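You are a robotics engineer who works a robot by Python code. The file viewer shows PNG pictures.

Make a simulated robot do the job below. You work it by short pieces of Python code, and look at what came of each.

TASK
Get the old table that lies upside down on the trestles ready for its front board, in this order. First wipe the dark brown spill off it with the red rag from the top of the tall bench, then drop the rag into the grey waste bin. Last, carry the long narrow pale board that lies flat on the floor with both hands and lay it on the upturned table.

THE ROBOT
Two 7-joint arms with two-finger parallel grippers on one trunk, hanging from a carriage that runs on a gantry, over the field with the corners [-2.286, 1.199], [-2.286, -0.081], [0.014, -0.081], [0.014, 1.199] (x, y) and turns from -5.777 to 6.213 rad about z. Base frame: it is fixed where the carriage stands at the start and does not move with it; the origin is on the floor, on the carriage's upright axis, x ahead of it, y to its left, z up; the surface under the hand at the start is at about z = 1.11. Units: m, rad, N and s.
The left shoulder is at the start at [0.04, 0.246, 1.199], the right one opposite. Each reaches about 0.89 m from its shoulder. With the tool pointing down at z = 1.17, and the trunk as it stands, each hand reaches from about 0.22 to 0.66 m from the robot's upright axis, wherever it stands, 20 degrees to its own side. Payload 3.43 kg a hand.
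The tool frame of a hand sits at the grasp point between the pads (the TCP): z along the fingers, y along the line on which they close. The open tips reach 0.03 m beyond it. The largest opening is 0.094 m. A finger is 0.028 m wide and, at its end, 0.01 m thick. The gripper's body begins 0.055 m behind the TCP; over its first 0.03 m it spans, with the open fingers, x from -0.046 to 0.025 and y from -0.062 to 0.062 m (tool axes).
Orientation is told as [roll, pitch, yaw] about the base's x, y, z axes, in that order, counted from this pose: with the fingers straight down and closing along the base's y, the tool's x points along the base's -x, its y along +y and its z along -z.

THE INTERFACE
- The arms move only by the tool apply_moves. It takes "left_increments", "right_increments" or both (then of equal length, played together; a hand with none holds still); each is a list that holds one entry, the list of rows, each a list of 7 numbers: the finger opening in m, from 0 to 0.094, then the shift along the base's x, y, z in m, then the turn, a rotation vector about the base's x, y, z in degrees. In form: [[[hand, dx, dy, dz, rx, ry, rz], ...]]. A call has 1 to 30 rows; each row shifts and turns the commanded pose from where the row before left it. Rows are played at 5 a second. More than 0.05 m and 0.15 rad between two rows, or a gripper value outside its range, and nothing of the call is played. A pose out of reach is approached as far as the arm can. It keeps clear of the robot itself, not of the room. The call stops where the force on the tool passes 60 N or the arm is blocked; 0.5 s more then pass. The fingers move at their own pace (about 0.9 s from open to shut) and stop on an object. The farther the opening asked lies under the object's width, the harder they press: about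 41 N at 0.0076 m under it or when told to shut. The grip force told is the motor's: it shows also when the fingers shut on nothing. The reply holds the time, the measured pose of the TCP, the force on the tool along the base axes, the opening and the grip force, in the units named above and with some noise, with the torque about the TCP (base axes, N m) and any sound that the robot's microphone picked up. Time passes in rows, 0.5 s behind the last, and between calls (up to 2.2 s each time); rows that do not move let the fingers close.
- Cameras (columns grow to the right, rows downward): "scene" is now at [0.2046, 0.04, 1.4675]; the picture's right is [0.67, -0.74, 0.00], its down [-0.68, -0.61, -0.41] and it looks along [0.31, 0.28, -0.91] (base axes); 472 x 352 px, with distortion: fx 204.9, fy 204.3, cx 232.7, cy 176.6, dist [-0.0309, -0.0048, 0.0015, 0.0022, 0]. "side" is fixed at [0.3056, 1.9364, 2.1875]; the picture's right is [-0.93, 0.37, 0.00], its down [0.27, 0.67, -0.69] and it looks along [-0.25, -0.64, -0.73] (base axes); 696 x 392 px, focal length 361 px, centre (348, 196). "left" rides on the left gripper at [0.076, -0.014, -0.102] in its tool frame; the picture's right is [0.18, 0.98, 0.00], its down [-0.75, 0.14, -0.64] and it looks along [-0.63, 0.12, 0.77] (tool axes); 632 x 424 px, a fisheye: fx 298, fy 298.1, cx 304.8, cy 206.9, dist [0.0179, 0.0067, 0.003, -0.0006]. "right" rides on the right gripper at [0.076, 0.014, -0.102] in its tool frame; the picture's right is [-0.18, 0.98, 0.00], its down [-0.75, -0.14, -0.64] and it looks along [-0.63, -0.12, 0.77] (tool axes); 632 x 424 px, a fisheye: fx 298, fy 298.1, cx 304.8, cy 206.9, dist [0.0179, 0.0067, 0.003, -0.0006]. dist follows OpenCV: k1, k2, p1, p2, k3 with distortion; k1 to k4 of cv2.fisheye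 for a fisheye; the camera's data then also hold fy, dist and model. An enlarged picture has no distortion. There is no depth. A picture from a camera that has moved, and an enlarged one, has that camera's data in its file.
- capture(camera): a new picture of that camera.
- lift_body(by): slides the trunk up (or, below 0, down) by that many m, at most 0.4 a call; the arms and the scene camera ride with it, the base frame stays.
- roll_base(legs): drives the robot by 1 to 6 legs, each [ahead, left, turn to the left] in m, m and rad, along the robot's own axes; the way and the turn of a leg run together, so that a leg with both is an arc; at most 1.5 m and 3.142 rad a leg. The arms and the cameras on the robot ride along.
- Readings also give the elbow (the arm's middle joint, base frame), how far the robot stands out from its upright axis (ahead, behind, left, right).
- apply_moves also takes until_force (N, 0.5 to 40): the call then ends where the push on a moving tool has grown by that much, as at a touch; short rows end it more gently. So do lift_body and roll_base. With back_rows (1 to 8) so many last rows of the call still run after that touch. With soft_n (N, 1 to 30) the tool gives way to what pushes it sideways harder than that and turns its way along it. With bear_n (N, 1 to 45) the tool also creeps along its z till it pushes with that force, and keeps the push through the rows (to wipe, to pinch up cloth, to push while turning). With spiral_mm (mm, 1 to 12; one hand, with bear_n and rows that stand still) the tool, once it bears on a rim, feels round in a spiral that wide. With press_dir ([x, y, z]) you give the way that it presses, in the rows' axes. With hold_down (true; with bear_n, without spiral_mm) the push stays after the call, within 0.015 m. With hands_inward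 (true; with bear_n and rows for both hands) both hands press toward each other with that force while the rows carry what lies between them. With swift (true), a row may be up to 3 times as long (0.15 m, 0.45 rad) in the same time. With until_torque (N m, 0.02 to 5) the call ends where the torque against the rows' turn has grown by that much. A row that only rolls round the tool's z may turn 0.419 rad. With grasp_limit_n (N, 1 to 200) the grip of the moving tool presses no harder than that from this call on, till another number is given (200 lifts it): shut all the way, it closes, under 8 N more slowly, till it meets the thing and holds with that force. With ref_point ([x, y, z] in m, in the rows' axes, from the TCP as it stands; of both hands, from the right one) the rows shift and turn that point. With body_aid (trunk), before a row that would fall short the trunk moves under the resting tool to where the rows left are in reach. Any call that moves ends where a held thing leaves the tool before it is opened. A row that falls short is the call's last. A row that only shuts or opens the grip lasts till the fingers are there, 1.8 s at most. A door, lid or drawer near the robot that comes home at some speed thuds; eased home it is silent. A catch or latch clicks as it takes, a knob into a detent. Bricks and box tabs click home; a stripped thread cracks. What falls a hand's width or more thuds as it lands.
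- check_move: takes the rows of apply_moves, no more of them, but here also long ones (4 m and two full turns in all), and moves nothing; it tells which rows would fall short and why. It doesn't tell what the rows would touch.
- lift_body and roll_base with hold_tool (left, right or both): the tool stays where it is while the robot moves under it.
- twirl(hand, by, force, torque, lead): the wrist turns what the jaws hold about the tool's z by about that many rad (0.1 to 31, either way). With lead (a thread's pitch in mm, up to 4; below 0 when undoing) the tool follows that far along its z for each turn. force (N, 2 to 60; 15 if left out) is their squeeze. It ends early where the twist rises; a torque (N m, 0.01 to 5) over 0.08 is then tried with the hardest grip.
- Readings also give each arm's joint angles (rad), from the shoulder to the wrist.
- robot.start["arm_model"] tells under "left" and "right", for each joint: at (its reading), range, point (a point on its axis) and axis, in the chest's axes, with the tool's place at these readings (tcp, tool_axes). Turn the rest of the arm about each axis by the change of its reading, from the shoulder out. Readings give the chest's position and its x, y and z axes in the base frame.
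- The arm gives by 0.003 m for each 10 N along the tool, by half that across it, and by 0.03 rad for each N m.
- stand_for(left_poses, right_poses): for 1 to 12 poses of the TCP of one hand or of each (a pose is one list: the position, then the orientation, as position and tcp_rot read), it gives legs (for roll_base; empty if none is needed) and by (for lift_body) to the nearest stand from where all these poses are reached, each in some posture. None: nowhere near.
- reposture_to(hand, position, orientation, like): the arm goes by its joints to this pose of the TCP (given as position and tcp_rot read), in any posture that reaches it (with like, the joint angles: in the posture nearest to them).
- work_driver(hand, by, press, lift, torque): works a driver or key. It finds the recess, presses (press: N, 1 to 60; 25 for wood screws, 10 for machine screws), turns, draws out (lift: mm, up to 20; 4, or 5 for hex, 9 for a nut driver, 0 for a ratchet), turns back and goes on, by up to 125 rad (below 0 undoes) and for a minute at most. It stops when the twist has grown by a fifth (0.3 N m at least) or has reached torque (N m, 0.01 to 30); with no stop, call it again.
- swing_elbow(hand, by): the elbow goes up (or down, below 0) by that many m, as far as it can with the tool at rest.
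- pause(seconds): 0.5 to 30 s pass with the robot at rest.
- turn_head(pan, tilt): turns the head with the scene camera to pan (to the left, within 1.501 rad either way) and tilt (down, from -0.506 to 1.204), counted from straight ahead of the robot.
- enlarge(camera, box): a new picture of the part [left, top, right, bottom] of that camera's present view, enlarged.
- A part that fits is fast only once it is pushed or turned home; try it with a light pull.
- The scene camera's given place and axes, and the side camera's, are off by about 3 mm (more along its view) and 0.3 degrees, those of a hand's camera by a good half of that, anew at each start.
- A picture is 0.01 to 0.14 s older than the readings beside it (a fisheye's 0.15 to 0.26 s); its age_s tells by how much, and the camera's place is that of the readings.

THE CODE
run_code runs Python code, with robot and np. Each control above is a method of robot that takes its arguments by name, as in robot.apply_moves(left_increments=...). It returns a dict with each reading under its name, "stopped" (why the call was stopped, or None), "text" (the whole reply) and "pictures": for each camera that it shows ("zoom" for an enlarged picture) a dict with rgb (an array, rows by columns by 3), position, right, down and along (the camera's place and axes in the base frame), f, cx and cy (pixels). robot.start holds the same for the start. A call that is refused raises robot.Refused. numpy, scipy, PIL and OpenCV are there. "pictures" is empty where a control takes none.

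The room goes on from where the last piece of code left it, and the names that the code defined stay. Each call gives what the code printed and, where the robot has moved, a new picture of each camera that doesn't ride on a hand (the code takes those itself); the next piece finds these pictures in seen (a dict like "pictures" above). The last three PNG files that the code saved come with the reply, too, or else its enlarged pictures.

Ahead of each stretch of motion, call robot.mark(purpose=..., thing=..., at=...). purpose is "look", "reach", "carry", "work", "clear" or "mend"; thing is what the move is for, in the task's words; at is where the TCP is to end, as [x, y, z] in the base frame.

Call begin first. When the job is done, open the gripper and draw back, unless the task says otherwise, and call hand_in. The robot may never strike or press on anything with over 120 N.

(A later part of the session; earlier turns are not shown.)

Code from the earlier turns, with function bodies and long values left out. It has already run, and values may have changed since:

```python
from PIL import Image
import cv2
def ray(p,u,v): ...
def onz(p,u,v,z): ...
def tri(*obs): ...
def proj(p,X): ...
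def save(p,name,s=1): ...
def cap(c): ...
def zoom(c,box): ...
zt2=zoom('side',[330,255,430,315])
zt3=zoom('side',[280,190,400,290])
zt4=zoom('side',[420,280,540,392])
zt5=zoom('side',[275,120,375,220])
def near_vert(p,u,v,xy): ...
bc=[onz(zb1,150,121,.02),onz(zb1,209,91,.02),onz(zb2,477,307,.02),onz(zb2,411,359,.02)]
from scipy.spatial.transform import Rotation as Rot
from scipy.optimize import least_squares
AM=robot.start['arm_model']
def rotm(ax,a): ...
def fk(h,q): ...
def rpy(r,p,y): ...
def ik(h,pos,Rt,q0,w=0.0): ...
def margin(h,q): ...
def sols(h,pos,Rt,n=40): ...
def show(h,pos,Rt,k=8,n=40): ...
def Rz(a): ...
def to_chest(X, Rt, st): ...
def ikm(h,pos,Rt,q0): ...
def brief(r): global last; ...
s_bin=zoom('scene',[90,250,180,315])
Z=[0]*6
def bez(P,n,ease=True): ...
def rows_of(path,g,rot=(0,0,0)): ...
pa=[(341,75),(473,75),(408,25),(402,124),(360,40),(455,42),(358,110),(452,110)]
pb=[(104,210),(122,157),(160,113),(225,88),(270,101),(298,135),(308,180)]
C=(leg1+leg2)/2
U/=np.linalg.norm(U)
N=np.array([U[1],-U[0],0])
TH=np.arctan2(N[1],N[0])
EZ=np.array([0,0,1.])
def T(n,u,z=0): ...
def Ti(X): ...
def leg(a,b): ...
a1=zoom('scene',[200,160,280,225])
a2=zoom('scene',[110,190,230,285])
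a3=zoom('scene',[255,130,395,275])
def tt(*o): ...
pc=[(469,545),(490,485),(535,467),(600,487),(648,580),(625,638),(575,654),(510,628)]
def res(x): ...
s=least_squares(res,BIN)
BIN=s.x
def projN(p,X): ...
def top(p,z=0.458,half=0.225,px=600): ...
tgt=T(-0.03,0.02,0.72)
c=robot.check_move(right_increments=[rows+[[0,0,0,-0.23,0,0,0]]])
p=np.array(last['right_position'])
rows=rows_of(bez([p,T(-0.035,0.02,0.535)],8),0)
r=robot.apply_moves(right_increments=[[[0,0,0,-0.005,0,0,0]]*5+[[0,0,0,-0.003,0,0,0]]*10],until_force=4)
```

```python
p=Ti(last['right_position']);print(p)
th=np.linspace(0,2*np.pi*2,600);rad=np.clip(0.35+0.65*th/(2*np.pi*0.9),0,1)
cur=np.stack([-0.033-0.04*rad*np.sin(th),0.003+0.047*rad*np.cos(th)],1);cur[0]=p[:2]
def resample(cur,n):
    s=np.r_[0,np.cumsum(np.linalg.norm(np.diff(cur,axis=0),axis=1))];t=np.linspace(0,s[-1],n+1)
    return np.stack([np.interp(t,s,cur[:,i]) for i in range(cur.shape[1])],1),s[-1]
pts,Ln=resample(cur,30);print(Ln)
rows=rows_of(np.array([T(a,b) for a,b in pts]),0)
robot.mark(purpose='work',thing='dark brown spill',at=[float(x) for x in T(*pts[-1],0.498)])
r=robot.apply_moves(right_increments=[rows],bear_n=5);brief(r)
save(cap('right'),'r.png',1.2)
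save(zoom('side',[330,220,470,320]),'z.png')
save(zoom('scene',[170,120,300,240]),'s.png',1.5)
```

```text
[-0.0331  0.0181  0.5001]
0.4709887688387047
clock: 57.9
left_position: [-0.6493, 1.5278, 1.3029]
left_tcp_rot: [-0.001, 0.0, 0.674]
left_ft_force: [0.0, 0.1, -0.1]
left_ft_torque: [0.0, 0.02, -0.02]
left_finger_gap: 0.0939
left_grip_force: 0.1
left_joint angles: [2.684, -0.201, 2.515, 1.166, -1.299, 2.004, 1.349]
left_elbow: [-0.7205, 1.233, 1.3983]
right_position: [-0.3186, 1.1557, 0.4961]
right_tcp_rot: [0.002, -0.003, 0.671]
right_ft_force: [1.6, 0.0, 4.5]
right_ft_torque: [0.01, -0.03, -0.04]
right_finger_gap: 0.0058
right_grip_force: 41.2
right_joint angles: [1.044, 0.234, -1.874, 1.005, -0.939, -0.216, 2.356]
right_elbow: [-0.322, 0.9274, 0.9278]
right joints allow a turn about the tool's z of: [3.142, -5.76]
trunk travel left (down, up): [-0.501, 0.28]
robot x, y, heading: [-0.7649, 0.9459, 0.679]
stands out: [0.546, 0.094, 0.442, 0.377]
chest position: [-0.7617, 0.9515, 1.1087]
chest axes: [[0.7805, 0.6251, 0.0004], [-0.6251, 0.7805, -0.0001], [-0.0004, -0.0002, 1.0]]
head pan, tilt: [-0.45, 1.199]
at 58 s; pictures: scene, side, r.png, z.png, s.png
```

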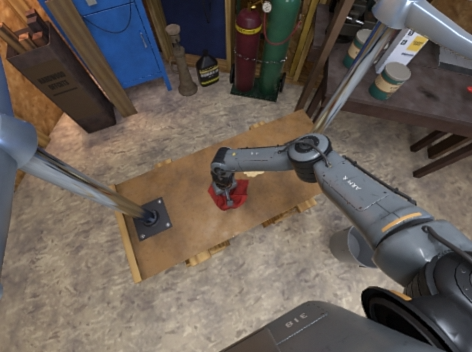

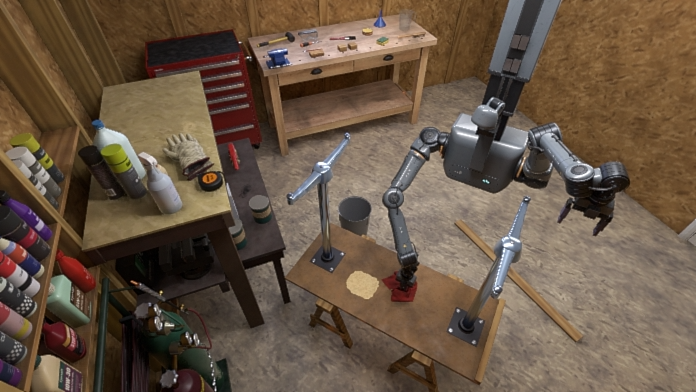

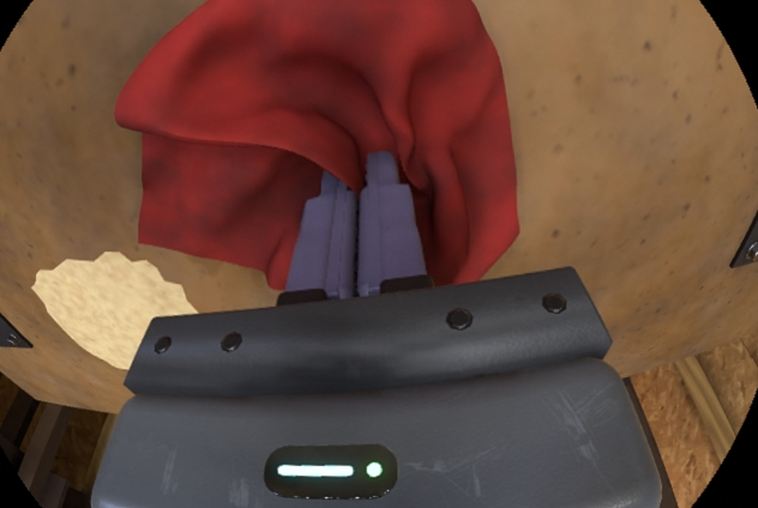

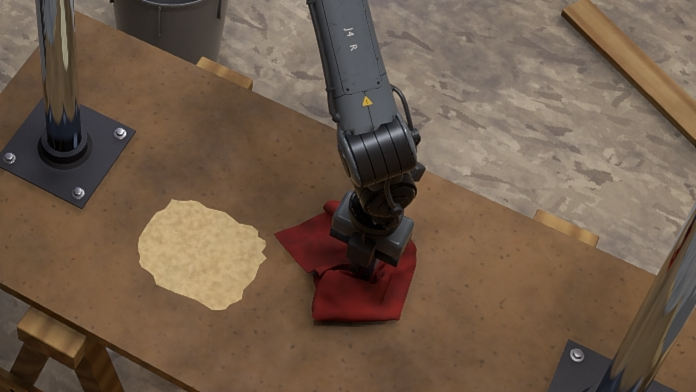

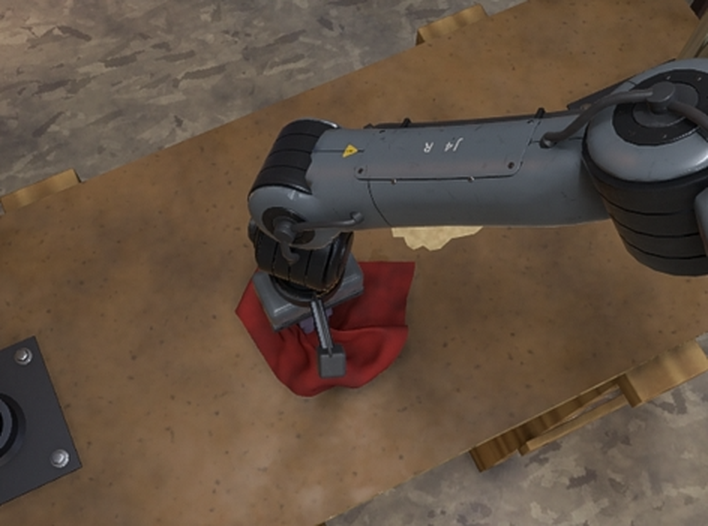

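```python
p=Ti(last['right_position'])
th=np.linspace(0,2*np.pi*1.6,600);rad=np.clip(1.05-(th/(2*np.pi)-0.9)/0.7*0.9,0.1,1.05)
cur=np.stack([-0.033-0.04*rad*np.sin(th),0.003+0.047*rad*np.cos(th)],1);cur[0]=p[:2]
pts,Ln=resample(cur,24);print(Ln)
rows=rows_of(np.array([T(a,b) for a,b in pts]),0)
robot.mark(purpose='work',thing='dark brown spill',at=[float(x) for x in T(*pts[-1],0.496)])
r=robot.apply_moves(right_increments=[rows],bear_n=5);print(r['stopped'],r['right_position'],r['right_finger_gap'])
p=np.array(r['right_position']);tgt=T(-0.16,-0.06,0.76)
rows=rows_of(bez([p,p+[0,0,0.24],tgt],12),0)
robot.mark(purpose='carry',thing='red rag',at=[float(x) for x in tgt])
r=robot.apply_moves(right_increments=[rows]);brief(r);print(Ti(r['right_elbow']))
pr=cap('right');save(pr,'r.png',1.2)
w1=zoom('side',[330,255,430,315]);save(w1,'z.png')
w2=zoom('scene',[180,140,290,230]);save(w2,'s.png',1.5)
```

```text
0.38381308339309284
None [-0.284, 1.1115, 0.4952] 0.0058
clock: 66.0
left_position: [-0.6496, 1.5277, 1.3028]
left_tcp_rot: [-0.001, 0.0, 0.674]
left_ft_force: [-0.3, 0.6, 0.6]
left_ft_torque: [-0.01, -0.01, 0.0]
left_finger_gap: 0.0939
left_grip_force: 0.1
left_joint angles: [2.684, -0.201, 2.519, 1.168, -1.302, 2.002, 1.346]
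left_elbow: [-0.7226, 1.2354, 1.3975]
right_position: [-0.35, 0.9861, 0.759]
right_tcp_rot: [0.002, 0.0, 0.672]
right_ft_force: [-0.1, 0.1, -0.2]
right_ft_torque: [0.01, -0.01, -0.04]
right_finger_gap: 0.0058
right_grip_force: 41.0
right_joint angles: [1.613, 0.895, -1.937, 2.246, -1.29, -0.183, 2.896]
right_elbow: [-0.2418, 0.7414, 1.1097]
right joints allow a turn about the tool's z of: [0.0, -5.934]
trunk travel left (down, up): [-0.501, 0.28]
robot x, y, heading: [-0.7649, 0.9459, 0.679]
stands out: [0.513, 0.094, 0.442, 0.567]
chest position: [-0.7627, 0.9495, 1.1099]
chest axes: [[0.7805, 0.6251, 0.0], [-0.6251, 0.7805, 0.0], [0.0, 0.0, 1.0]]
head pan, tilt: [-0.45, 1.199]
[-0.229  -0.3196  1.1097]
at 67 s; pictures: scene, side, r.png, z.png, s.png
```

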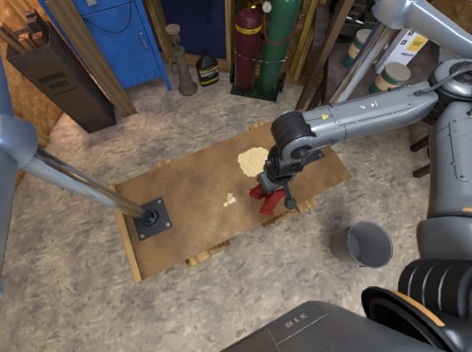

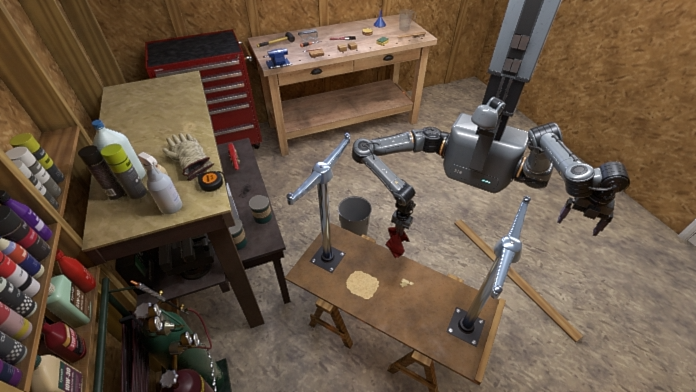

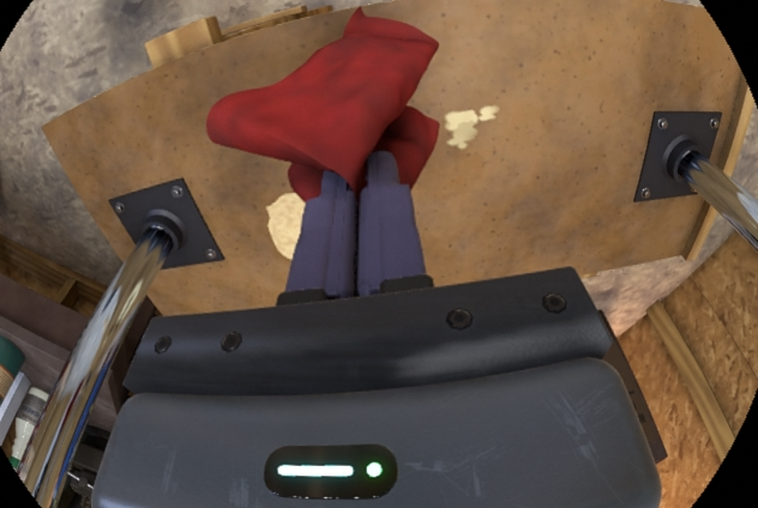

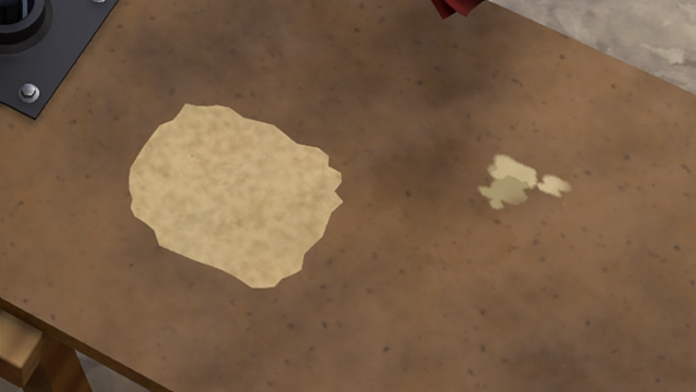

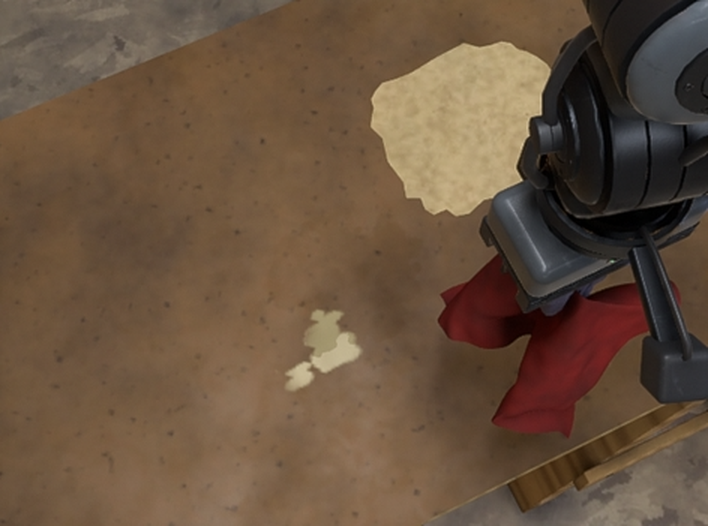

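```python
e1=zoom('side',[275,120,375,220])
Image.fromarray(np.vstack([zt5['rgb'],e1['rgb']])).save('e.png')
e2=zoom('scene',[370,0,472,120]);save(e2,'e2.png',1.5)
w3=zoom('scene',[200,160,270,215]);w4=zoom('side',[372,268,422,303])
def enh(im): 
    m=np.median(im[im.sum(2)>30],0);return np.clip((im-m)*3+128,0,255).astype(np.uint8)
Image.fromarray(np.hstack([enh(top(w3,0.463,0.15,450)),enh(top(w1,0.463,0.15,450)),enh(top(zt2,0.463,0.15,450))])).save('top.png')
```

```text
at 68 s; pictures: e.png, e2.png, top.png
```

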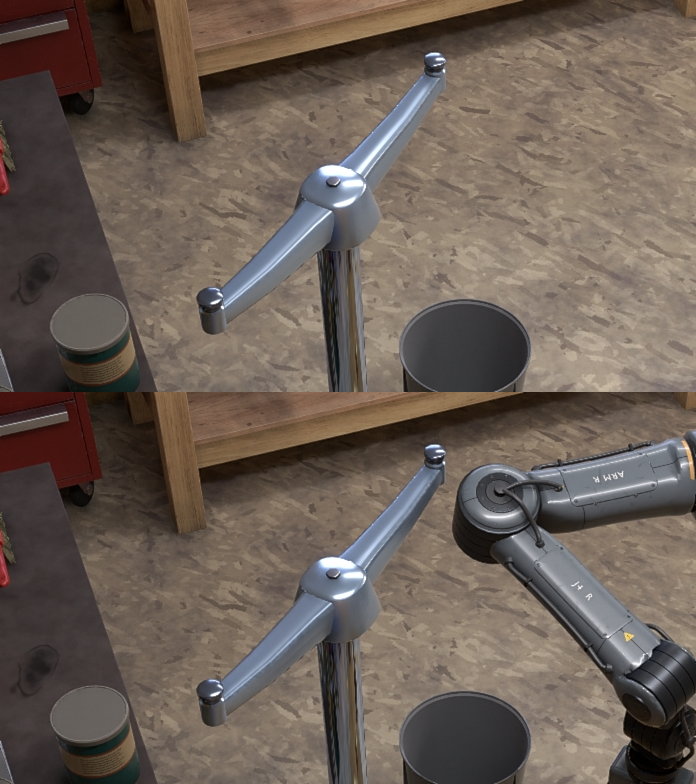

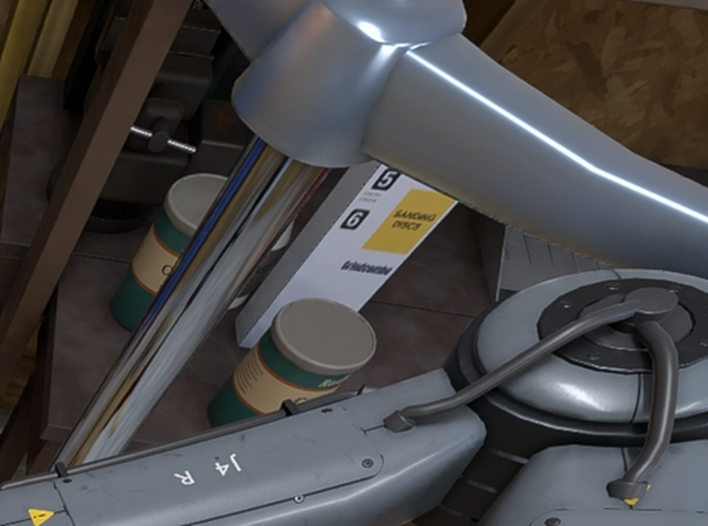

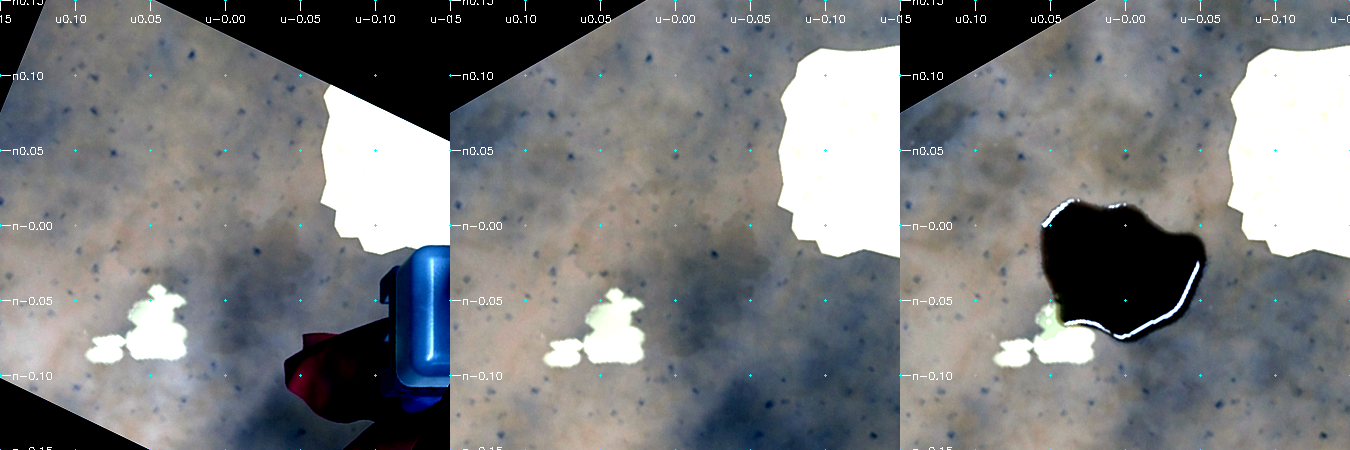

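```python
A=np.mean([zoom('side',[330,255,430,315])['rgb'].astype(float) for i in range(3)],0)
B=zt2['rgb'].astype(float)
Ab,Bb=cv2.GaussianBlur(A,(0,0),1.5),cv2.GaussianBlur(B,(0,0),1.5)
ratio=Ab/Bb;ratio/=np.median(ratio.reshape(-1,3),0)
d=dict(zt2);d['rgb']=np.clip(128+(ratio-1)*800,0,255).astype(np.uint8)
w5=zoom('scene',[215,170,265,210]);w5['rgb']=np.mean([w5['rgb']]+[zoom('scene',[215,170,265,210])['rgb'] for i in range(3)],0).astype(np.uint8)
Image.fromarray(np.hstack([top(d,0.463,0.15,600),enh(top(w5,0.463,0.15,600))])).save('top.png')
save(w5,'w5.png',2)
```

```text
at 68 s; pictures: top.png, w5.png
```

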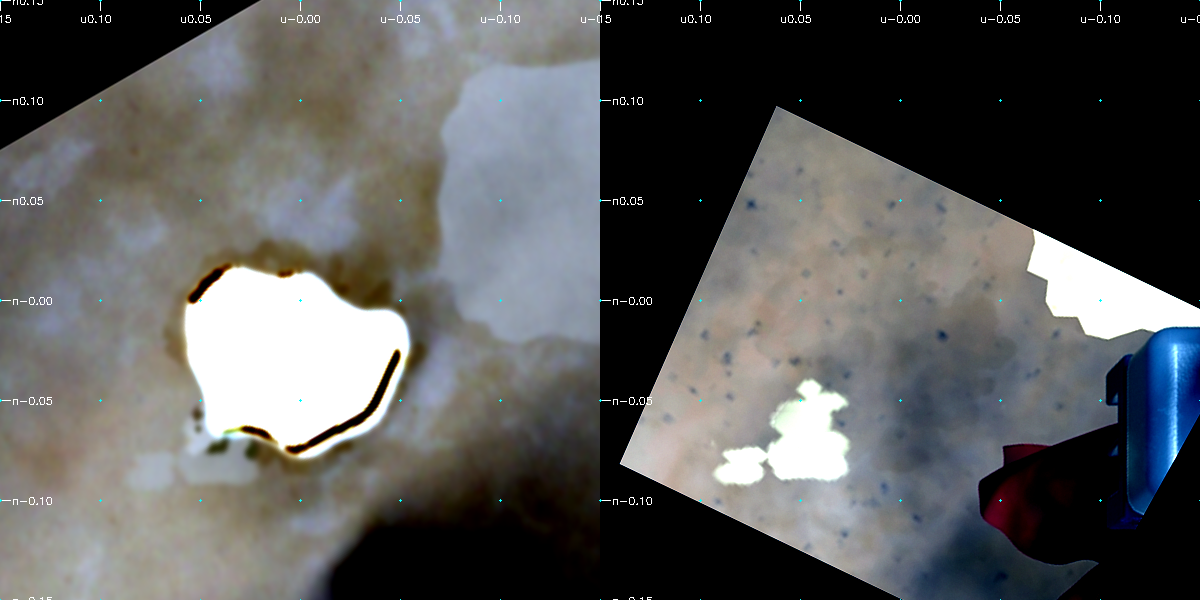

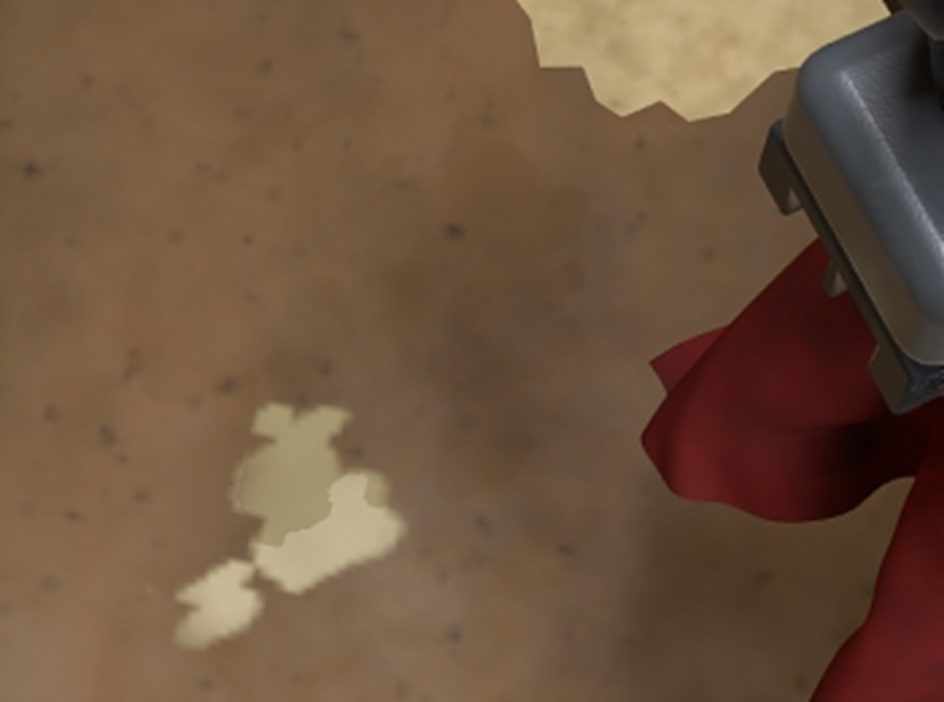

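```python
def segpts(a,b,r,n=12): return [(np.array(a)+(np.array(b)-np.array(a))*s,r) for s in np.linspace(0,1,n)]
OB=[]
for u in(-0.4,0.4):
    OB+=segpts(T(0,u,0.47),T(0,u,1.1),0.03,25)+segpts(T(-0.225,u,1.15),T(0.225,u,1.15),0.03,25)+segpts(T(-0.1,u,1.12),T(0.1,u,1.12),0.035,9)+[(T(0,u,1.11),0.06)]
OBP=np.array([o[0] for o in OB]);OBR=np.array([o[1] for o in OB])
def armpts(h,q,st):
    p,Rm,J=fk(h,q)
    L=segpts(J[0],J[1],0.075,3)+segpts(J[1],J[3],0.068)+segpts(J[3],J[4],0.06)+segpts(J[4],p-0.07*Rm[:,2],0.065,6)+[(p+Rm@[0.076,0,-0.102],0.035),(p,0.05)]
    P=np.array([l[0] for l in L])@Rz(st[2]).T+[st[0],st[1],st[3]]
    return P,np.array([l[1] for l in L])
def clear(P,r): return float((np.linalg.norm(P[:,None]-OBP[None],axis=2)-r[:,None]-OBR[None]).min())
def along_leg(a,l,s):
    d=l[2]*s;v=Rz(a[2]+d/2)@np.array([l[0]*s,l[1]*s,0])*np.sinc(d/2/np.pi);return [a[0]+v[0],a[1]+v[1],a[2]+d]
a=list(last['robot x, y, heading']);w=along_leg(a,[-0.19,0.02,0],1)
hb=0.155;o=Rz(hb)@[0.29,-0.24,0];b=[BIN[0]-o[0],BIN[1]-o[1],hb]
legs=[leg(a,w),leg(w,b)];print(legs)
cl={}
for h in('left','right'):
    cl[h]=[round(clear(*armpts(h,last[h+'_joint angles'],[*along_leg(s0,l,s),1.11])),3) for s0,l in((a,legs[0]),(w,legs[1])) for s in np.linspace(0,1,9)];print(h,cl[h])
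```

```text
[[-0.19000000000000003, 0.020000000000000046, 0.0], [0.10414345436181455, -0.3477464631889434, -0.524]]
left [0.095, 0.116, 0.136, 0.138, 0.14, 0.141, 0.143, 0.145, 0.148, 0.148, 0.099, 0.073, 0.084, 0.127, 0.188, 0.258, 0.333, 0.287]
right [-0.011, -0.004, 0.008, 0.024, 0.042, 0.061, 0.082, 0.103, 0.125, 0.125, 0.127, 0.133, 0.132, 0.125, 0.125, 0.147, 0.186, 0.237]
at 68 s; pictures: none, as the robot has not moved
```

```python
robot.mark(purpose='carry',thing='red rag',at=[float(BIN[0]),float(BIN[1]),0.31])
r=robot.roll_base(legs=legs);brief(r)
pr=cap('right');save(pr,'r.png',1.2)
w1b=zoom('side',[330,255,430,315]);save(w1b,'z.png')
sb=zoom('side',[310,150,410,250]);save(sb,'z2.png')
```

```text
clock: 72.1
left_position: [-0.3038, 1.0149, 1.3012]
left_tcp_rot: [0.0, 0.001, 0.145]
left_ft_force: [0.2, -0.5, -0.2]
left_ft_torque: [0.01, 0.0, -0.04]
left_finger_gap: 0.0939
left_grip_force: 0.0
left_joint angles: [2.684, -0.201, 2.519, 1.168, -1.302, 2.002, 1.347]
left_elbow: [-0.5143, 0.799, 1.3997]
right_position: [-0.319, 0.3951, 0.7582]
right_tcp_rot: [0.0, 0.002, 0.143]
right_ft_force: [0.2, 0.9, 0.5]
right_ft_torque: [-0.01, 0.01, 0.01]
right_finger_gap: 0.0057
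right_grip_force: 41.0
right_joint angles: [1.613, 0.894, -1.937, 2.244, -1.29, -0.185, 2.892]
right_elbow: [-0.349, 0.1244, 1.1089]
trunk travel left (down, up): [-0.502, 0.279]
robot x, y, heading: [-0.6892, 0.5738, 0.142]
stands out: [0.513, 0.094, 0.442, 0.567]
chest position: [-0.6926, 0.5733, 1.1089]
chest axes: [[0.9896, 0.1441, 0.0], [-0.1441, 0.9896, -0.0002], [0.0, 0.0002, 1.0]]
head pan, tilt: [-0.45, 1.199]
at 73 s; pictures: scene, side, r.png, z.png, z2.png
```

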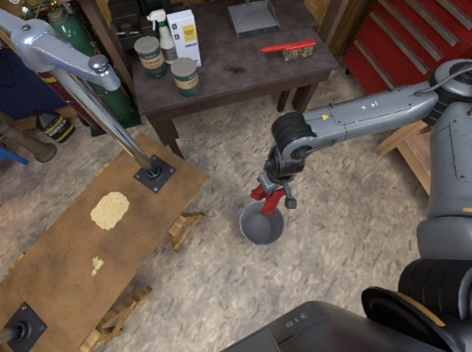

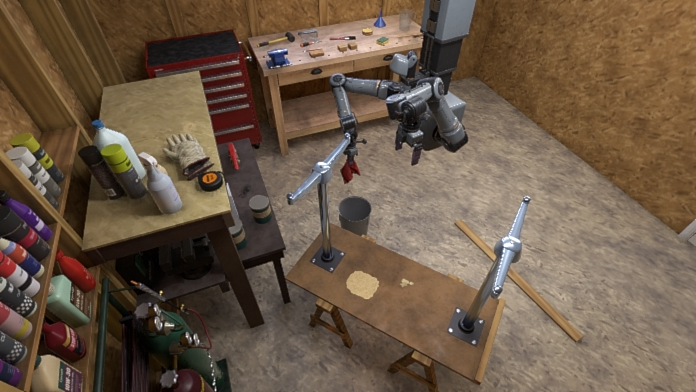

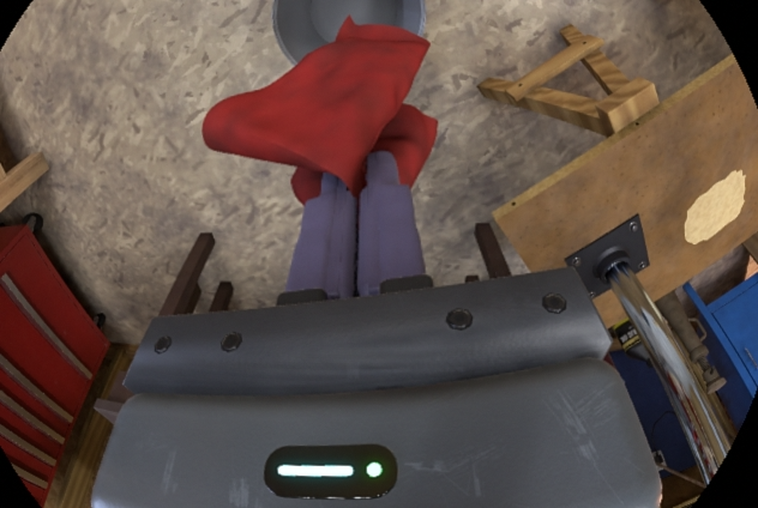

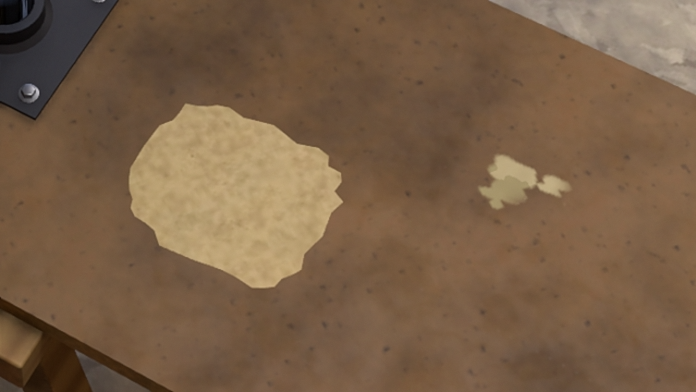

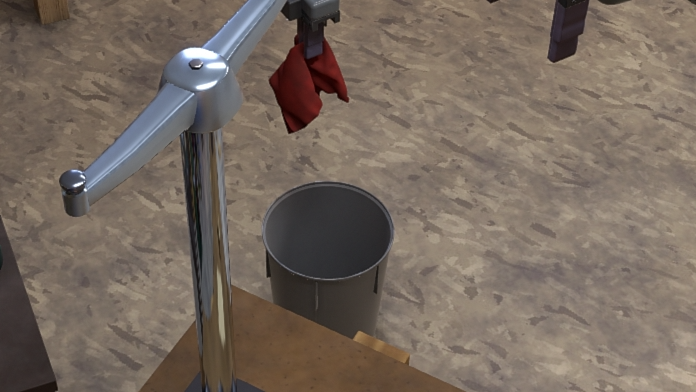

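```python
print(onz(seen['scene'],262,223,0.27))
p=np.array(last['right_position']);tgt=np.array([-0.37,0.387,0.30])
rows=rows_of(bez([p,[tgt[0],tgt[1],0.58],[tgt[0],tgt[1],0.45],tgt],14),0)
c=robot.check_move(right_increments=[rows]);print(c['text'])
if 'short' not in c['text']:
    r=robot.apply_moves(right_increments=[rows]);brief(r)
    pr=cap('right');save(pr,'r.png',1.2)
    sb=zoom('side',[310,160,410,250]);save(sb,'z2.png')
    save(zoom('scene',[220,180,310,260]),'s.png',1.5)
```

```text
[-0.3695  0.381   0.27  ]
every row is in reach
clock: 78.7
left_position: [-0.3035, 1.0146, 1.3014]
left_tcp_rot: [0.0, 0.001, 0.145]
left_ft_force: [0.1, -0.5, -0.3]
left_ft_torque: [-0.04, -0.01, 0.01]
left_finger_gap: 0.0939
left_grip_force: 0.1
left_joint angles: [2.684, -0.201, 2.519, 1.168, -1.304, 2.0, 1.346]
left_elbow: [-0.5122, 0.7999, 1.3977]
right_position: [-0.3685, 0.3875, 0.3003]
right_tcp_rot: [0.002, 0.0, 0.141]
right_ft_force: [0.8, -0.2, -0.4]
right_ft_torque: [0.0, -0.01, 0.01]
right_finger_gap: 0.0058
right_grip_force: 41.1
right_joint angles: [0.628, 0.283, -2.133, 0.752, -0.393, -0.162, 2.227]
right_elbow: [-0.4242, 0.2922, 0.8311]
right joints allow a turn about the tool's z of: [3.491, -5.585]
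trunk travel left (down, up): [-0.502, 0.279]
robot x, y, heading: [-0.6889, 0.5735, 0.142]
stands out: [0.513, 0.094, 0.442, 0.396]
chest position: [-0.6924, 0.5732, 1.1092]
chest axes: [[0.9896, 0.1439, 0.0001], [-0.1439, 0.9896, 0.0], [-0.0001, 0.0, 1.0]]
head pan, tilt: [-0.45, 1.199]
at 79 s; pictures: scene, side, r.png, z2.png, s.png
```

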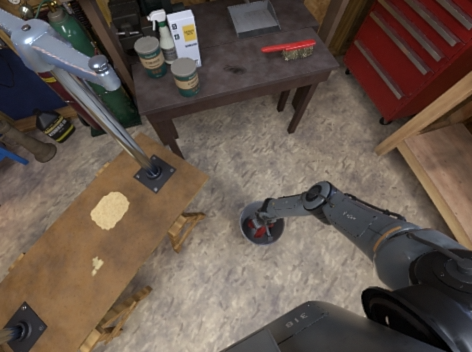

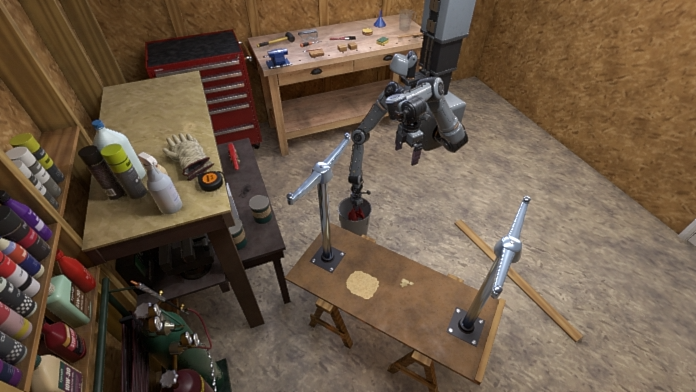

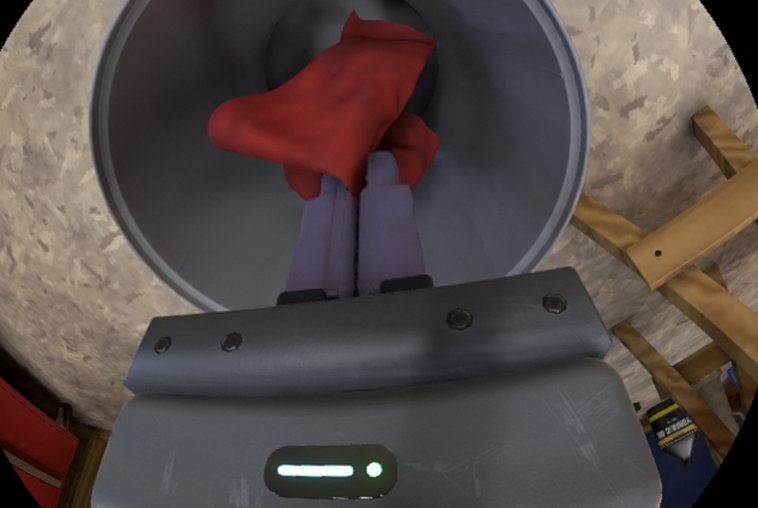

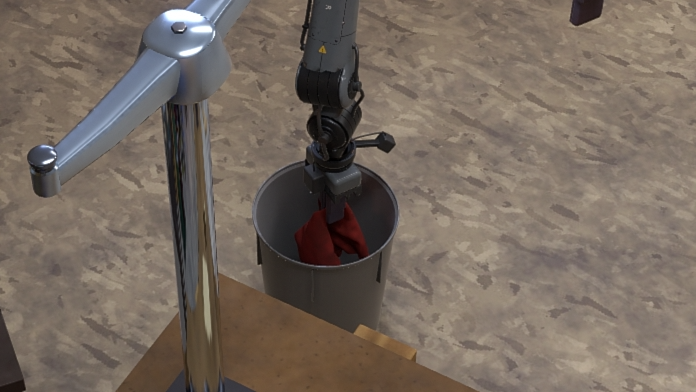

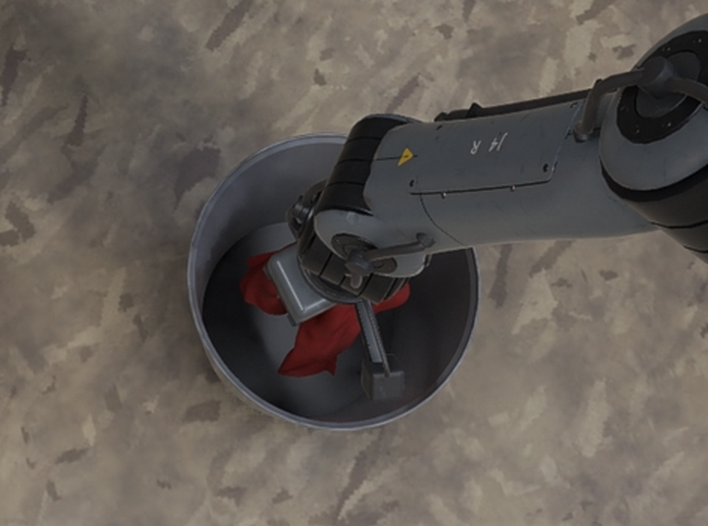

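```python
robot.mark(purpose='clear',thing='red rag',at=[-0.37,0.387,0.30])
r=robot.apply_moves(right_increments=[[[0.094]+Z]]);print(r['stopped'],r['right_finger_gap']);last=r
save(cap('right'),'r.png',1.0)
mir=np.array([1,1,-1,1,1,1,1.])
qt=np.array([0.8,0.7,-1.6,1.5,-1.0,-0.5,0.7])
pr_,Rr_,J_=fk('right',qt)
import itertools
for sg in itertools.product([1,-1],repeat=4):
    m=np.array([1,1,sg[0],1,sg[1],sg[2],sg[3]]);pl,Rl,Jl=fk('left',qt*m)
    if np.linalg.norm(pl*[1,-1,1]-pr_)<0.005 and np.linalg.norm(Rl[:,0]*[1,-1,1]-Rr_[:,0])<0.02: mir=m;print('mirror',m)
def ik3(h,pos,Rt,q0,q3):
    lo,hi=np.array(AM[h]['range']).T
    def f(q):
        p,Rm,_=fk(h,q)
        return np.r_[p-pos,0.3*Rot.from_matrix(Rm@Rt.T).as_rotvec(),0.02*(q[2]-q3)]
    s=least_squares(f,np.clip(q0,lo+1e-3,hi-1e-3),bounds=(lo,hi));return s.x,np.linalg.norm(s.fun[:6])
for x in(0.37,0.42):
  for q3 in(-1.0,-1.3,-1.7,-2.1):
    for z in(-0.54,-0.675):
        q,e=ik3('right',np.array([x,-0.21,z]),rpy(0,0,np.pi/2),qt,q3)
        st=[*T(-0.145-x,-0.04)[:2],TH,1.109]
        print(x,q3,z,q.round(2),round(e,3),fk('right',q)[2][3].round(2),round(clear(*armpts('right',q,st)),3),round(clear(*armpts('left',q*mir,st)),3))
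```

```text
None 0.094
mirror [1 1 1 1 1 1 1]
0.37 -1.0 -0.54 [ 0.52  0.67 -1.    1.66 -1.4  -0.77  0.68] 0.0 [ 0.19 -0.44 -0.24] 0.06 0.123
0.37 -1.0 -0.675 [ 0.38  0.52 -1.    1.23 -0.89 -0.77  0.11] 0.0 [ 0.17 -0.39 -0.28] 0.074 0.129
0.37 -1.3 -0.54 [ 0.72  0.73 -1.3   1.69 -1.27 -0.64  0.77] 0.0 [ 0.23 -0.45 -0.2 ] 0.068 0.124
0.37 -1.3 -0.675 [ 0.54  0.55 -1.3   1.23 -0.87 -0.63  0.32] 0.0 [ 0.2  -0.4  -0.26] 0.074 0.133
0.37 -1.7 -0.54 [ 1.    0.73 -1.7   1.72 -1.09 -0.49  0.89] 0.0 [ 0.27 -0.45 -0.15] 0.076 0.081
0.37 -1.7 -0.675 [ 0.77  0.55 -1.7   1.25 -0.79 -0.45  0.56] 0.0 [ 0.25 -0.4  -0.22] 0.081 0.138
0.37 -2.1 -0.54 [ 1.27  0.65 -2.1   1.75 -0.9  -0.35  1.04] 0.0 [ 0.31 -0.43 -0.1 ] 0.03 0.036
0.37 -2.1 -0.675 [ 0.98  0.47 -2.1   1.28 -0.66 -0.3   0.81] 0.0 [ 0.29 -0.38 -0.19] 0.088 0.116
0.42 -1.0 -0.54 [ 0.61  0.6  -1.    1.48 -1.38 -0.73  0.58] 0.0 [ 0.22 -0.42 -0.23] 0.063 0.125
0.42 -1.0 -0.675 [ 0.49  0.43 -1.    1.03 -0.91 -0.72  0.04] 0.0 [ 0.2  -0.36 -0.27] 0.078 0.134
0.42 -1.3 -0.54 [ 0.79  0.66 -1.3   1.51 -1.26 -0.58  0.68] 0.0 [ 0.25 -0.43 -0.2 ] 0.072 0.135
0.42 -1.3 -0.675 [ 0.63  0.46 -1.3   1.03 -0.89 -0.55  0.25] 0.0 [ 0.23 -0.37 -0.25] 0.079 0.138
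0.42 -1.7 -0.54 [ 1.05  0.66 -1.7   1.55 -1.1  -0.4   0.82] 0.0 [ 0.29 -0.43 -0.15] 0.084 0.094
0.42 -1.7 -0.675 [ 0.82  0.45 -1.7   1.06 -0.82 -0.35  0.51] 0.0 [ 0.27 -0.37 -0.22] 0.088 0.147
0.42 -2.1 -0.54 [ 1.3   0.58 -2.1   1.59 -0.89 -0.24  0.99] 0.0 [ 0.32 -0.41 -0.09] 0.04 0.042
0.42 -2.1 -0.675 [ 1.    0.39 -2.1   1.09 -0.69 -0.17  0.78] 0.0 [ 0.3  -0.35 -0.19] 0.098 0.14
at 81 s; pictures: scene, side, r.png
```

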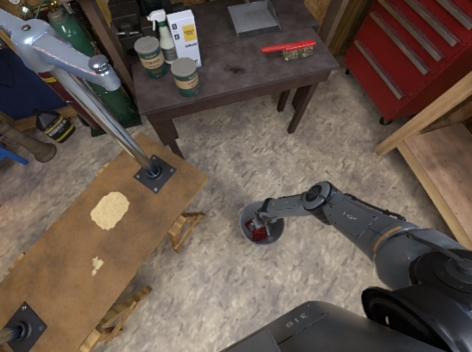

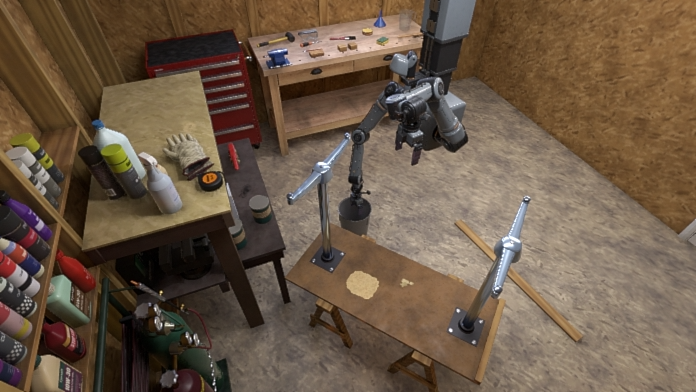

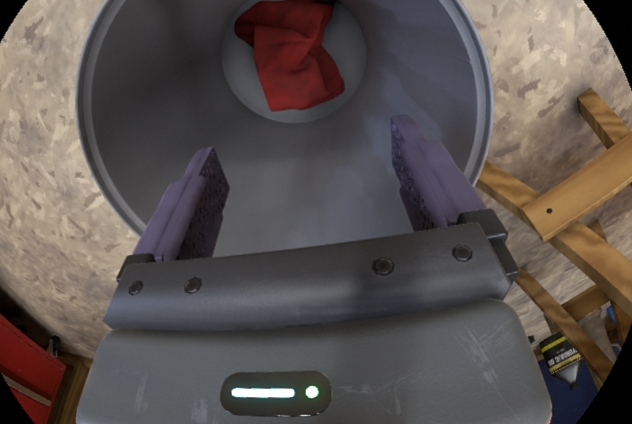

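```python
def chest(r=None):
    r=r or last;return np.array(r['chest position']),np.array(r['chest axes']).T
cp,cR=chest();hd=np.arctan2(cR[1,0],cR[0,0])
p=np.array(last['right_position']);tgt=cp+cR@[0.40,-0.21,-0.57]
rows=rows_of(bez([p,p+[0,0,0.14],tgt],12),0.094,(0,0,np.degrees(hd+np.pi/2-last['right_tcp_rot'][2])))
c=robot.check_move(right_increments=[rows]);print(c['text'])
Bc=np.mean(bc,0);bd=(bc[2]+bc[3]-bc[0]-bc[1]);hb=np.arctan2(bd[1],bd[0])-np.pi/2
o=Rz(hb)@[0.40,-0.02,0];b=[Bc[0]-o[0],Bc[1]-o[1],hb];print(Bc,b)
if 'short' not in c['text']:
    robot.mark(purpose='clear',thing='grey waste bin',at=[float(x) for x in tgt])
    r=robot.apply_moves(right_increments=[rows]);last=r;print(r['stopped'],r['right_joint angles'])
    a=list(last['robot x, y, heading']);l=leg(a,b)
    cl={h:[round(clear(*armpts(h,last[h+'_joint angles'],[*along_leg(a,l,s),1.109])),3) for s in np.linspace(0,1,15)] for h in('left','right')};print(cl)
    if min(cl['left']+cl['right'])>0.05:
        robot.mark(purpose='reach',thing='long narrow pale board',at=[float(Bc[0]),float(Bc[1]),0.035])
        r=robot.roll_base(legs=[l]);print(r['stopped'])
        r=robot.turn_head(pan=0,tilt=1.2);brief(r)
```

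```text
every row is in reach
[-1.2294  1.1108  0.02  ] [np.float64(-1.627716937315312), np.float64(1.0687207677610873), np.float64(0.1552586844735342)]
None [1.26, 0.557, -2.159, 1.573, -0.815, -0.264, 0.991]
{'left': [0.282, 0.346, 0.285, 0.222, 0.164, 0.116, 0.091, 0.098, 0.133, 0.187, 0.249, 0.317, 0.387, 0.459, 0.532], 'right': [0.344, 0.338, 0.344, 0.363, 0.392, 0.431, 0.477, 0.529, 0.585, 0.589, 0.579, 0.578, 0.585, 0.6, 0.624]}
None
clock: 90.9
left_position: [-1.2465, 1.5129, 1.3009]
left_tcp_rot: [0.0, 0.001, 0.159]
left_ft_force: [-0.3, -0.9, -0.6]
left_ft_torque: [0.02, 0.02, 0.05]
left_finger_gap: 0.0939
left_grip_force: 0.0
left_joint angles: [2.684, -0.201, 2.517, 1.168, -1.3, 2.002, 1.347]
left_elbow: [-1.4532, 1.2938, 1.3978]
right_position: [-1.203, 0.9221, 0.5388]
right_tcp_rot: [-0.001, 0.001, 1.732]
right_ft_force: [-0.2, -0.3, 0.1]
right_ft_torque: [0.02, -0.04, 0.01]
right_finger_gap: 0.094
right_grip_force: 0.0
right_joint angles: [1.258, 0.559, -2.161, 1.573, -0.813, -0.264, 0.99]
right_elbow: [-1.2528, 0.7187, 1.0021]
trunk travel left (down, up): [-0.502, 0.279]
robot x, y, heading: [-1.6293, 1.0688, 0.16]
stands out: [0.513, 0.094, 0.442, 0.487]
chest position: [-1.6305, 1.0656, 1.1103]
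chest axes: [[0.9875, 0.1578, 0.0], [-0.1578, 0.9875, 0.0], [0.0, 0.0, 1.0]]
head pan, tilt: [0.0, 1.199]
at 91 s; pictures: scene, side
```

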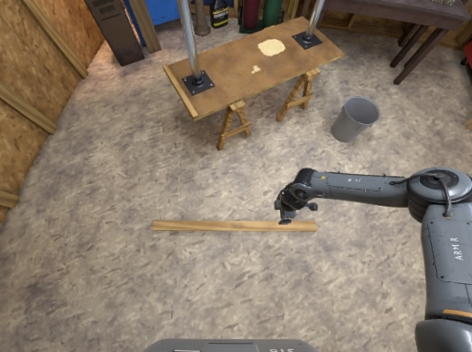

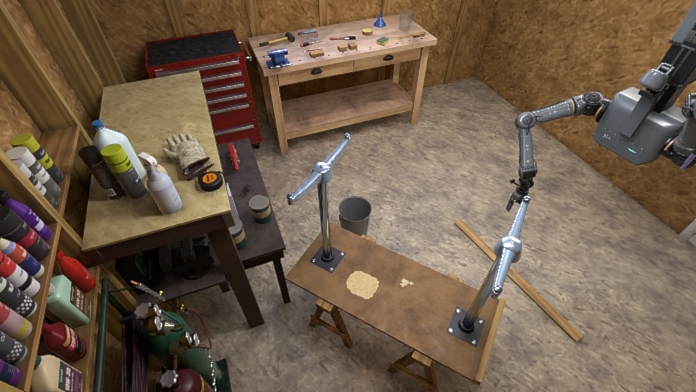

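```python
cp,cR=chest()
bu=np.array([-np.sin(hb),np.cos(hb),0]);bn=np.array([np.cos(hb),np.sin(hb),0])
gl=Bc+0.23*bu;gl[2]=0.539
ql,e=ik3('left',cR.T@(gl-cp),cR.T@rpy(0,0,hb-np.pi/2),qt,-1.55);print(ql,e)
q0=np.array(last['left_joint angles']);st=[cp[0],cp[1],0.158,cp[2]]
print(np.array([cp+cR@fk('left',q0+(ql-q0)*s)[0] for s in np.linspace(0,1,8)]).round(2),[round(clear(*armpts('left',q0+(ql-q0)*s,st)),2) for s in np.linspace(0,1,8)])
robot.mark(purpose='reach',thing='long narrow pale board',at=[float(gl[0]),float(gl[1]),0.034])
r=robot.reposture_to(hand='left',position=[float(x) for x in gl],orientation=[0,0,float(hb-np.pi/2)],like=[float(x) for x in ql]);print(r['stopped'],r['left_joint angles'])
r=robot.swing_elbow(hand='right',by=-0.07);print(r['stopped'],r['right_joint angles'])
r=robot.lift_body(by=-0.4);brief(r)
pl=cap('left');pr=cap('right');save(pl,'l.png',1.5);save(pr,'r.png',1.5)
```

```text
[ 0.8801  0.6617 -1.55    1.503  -1.0876 -0.4962  0.7075] 6.039498191637656e-11
[[-1.25  1.51  1.3 ]
 [-1.42  1.7   1.31]
 [-1.57  1.69  1.43]
 [-1.54  1.54  1.59]
 [-1.3   1.34  1.59]
 [-1.05  1.22  1.31]
 [-1.02  1.22  0.88]
 [-1.26  1.34  0.54]] [0.54, 0.61, 0.6, 0.58, 0.57, 0.33, 0.33, 0.57]
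None [0.876, 0.66, -1.538, 1.497, -1.098, -0.492, 0.705]
None [0.899, 0.665, -1.587, 1.524, -1.077, -0.489, 0.737]
clock: 107.1
left_position: [-1.2649, 1.3377, 0.1395]
left_tcp_rot: [0.002, -0.002, -1.415]
left_ft_force: [-0.3, 0.2, 0.4]
left_ft_torque: [0.05, 0.03, 0.02]
left_finger_gap: 0.0939
left_grip_force: 0.1
left_joint angles: [0.881, 0.665, -1.546, 1.51, -1.091, -0.497, 0.712]
left_elbow: [-1.4438, 1.5341, 0.5262]
right_position: [-1.2042, 0.9233, 0.1388]
right_tcp_rot: [-0.001, 0.001, 1.732]
right_ft_force: [-0.1, 0.5, -0.2]
right_ft_torque: [0.02, 0.03, -0.01]
right_finger_gap: 0.094
right_grip_force: 0.0
right_joint angles: [0.901, 0.665, -1.588, 1.525, -1.077, -0.489, 0.738]
right_elbow: [-1.302, 0.6817, 0.5305]
trunk travel left (down, up): [-0.102, 0.679]
robot x, y, heading: [-1.6293, 1.0688, 0.16]
stands out: [0.492, 0.094, 0.502, 0.502]
chest position: [-1.631, 1.0656, 0.7079]
chest axes: [[0.9875, 0.1578, 0.0], [-0.1578, 0.9875, 0.0], [0.0, 0.0, 1.0]]
head pan, tilt: [0.0, 1.199]
at 107 s; pictures: scene, side, l.png, r.png
```

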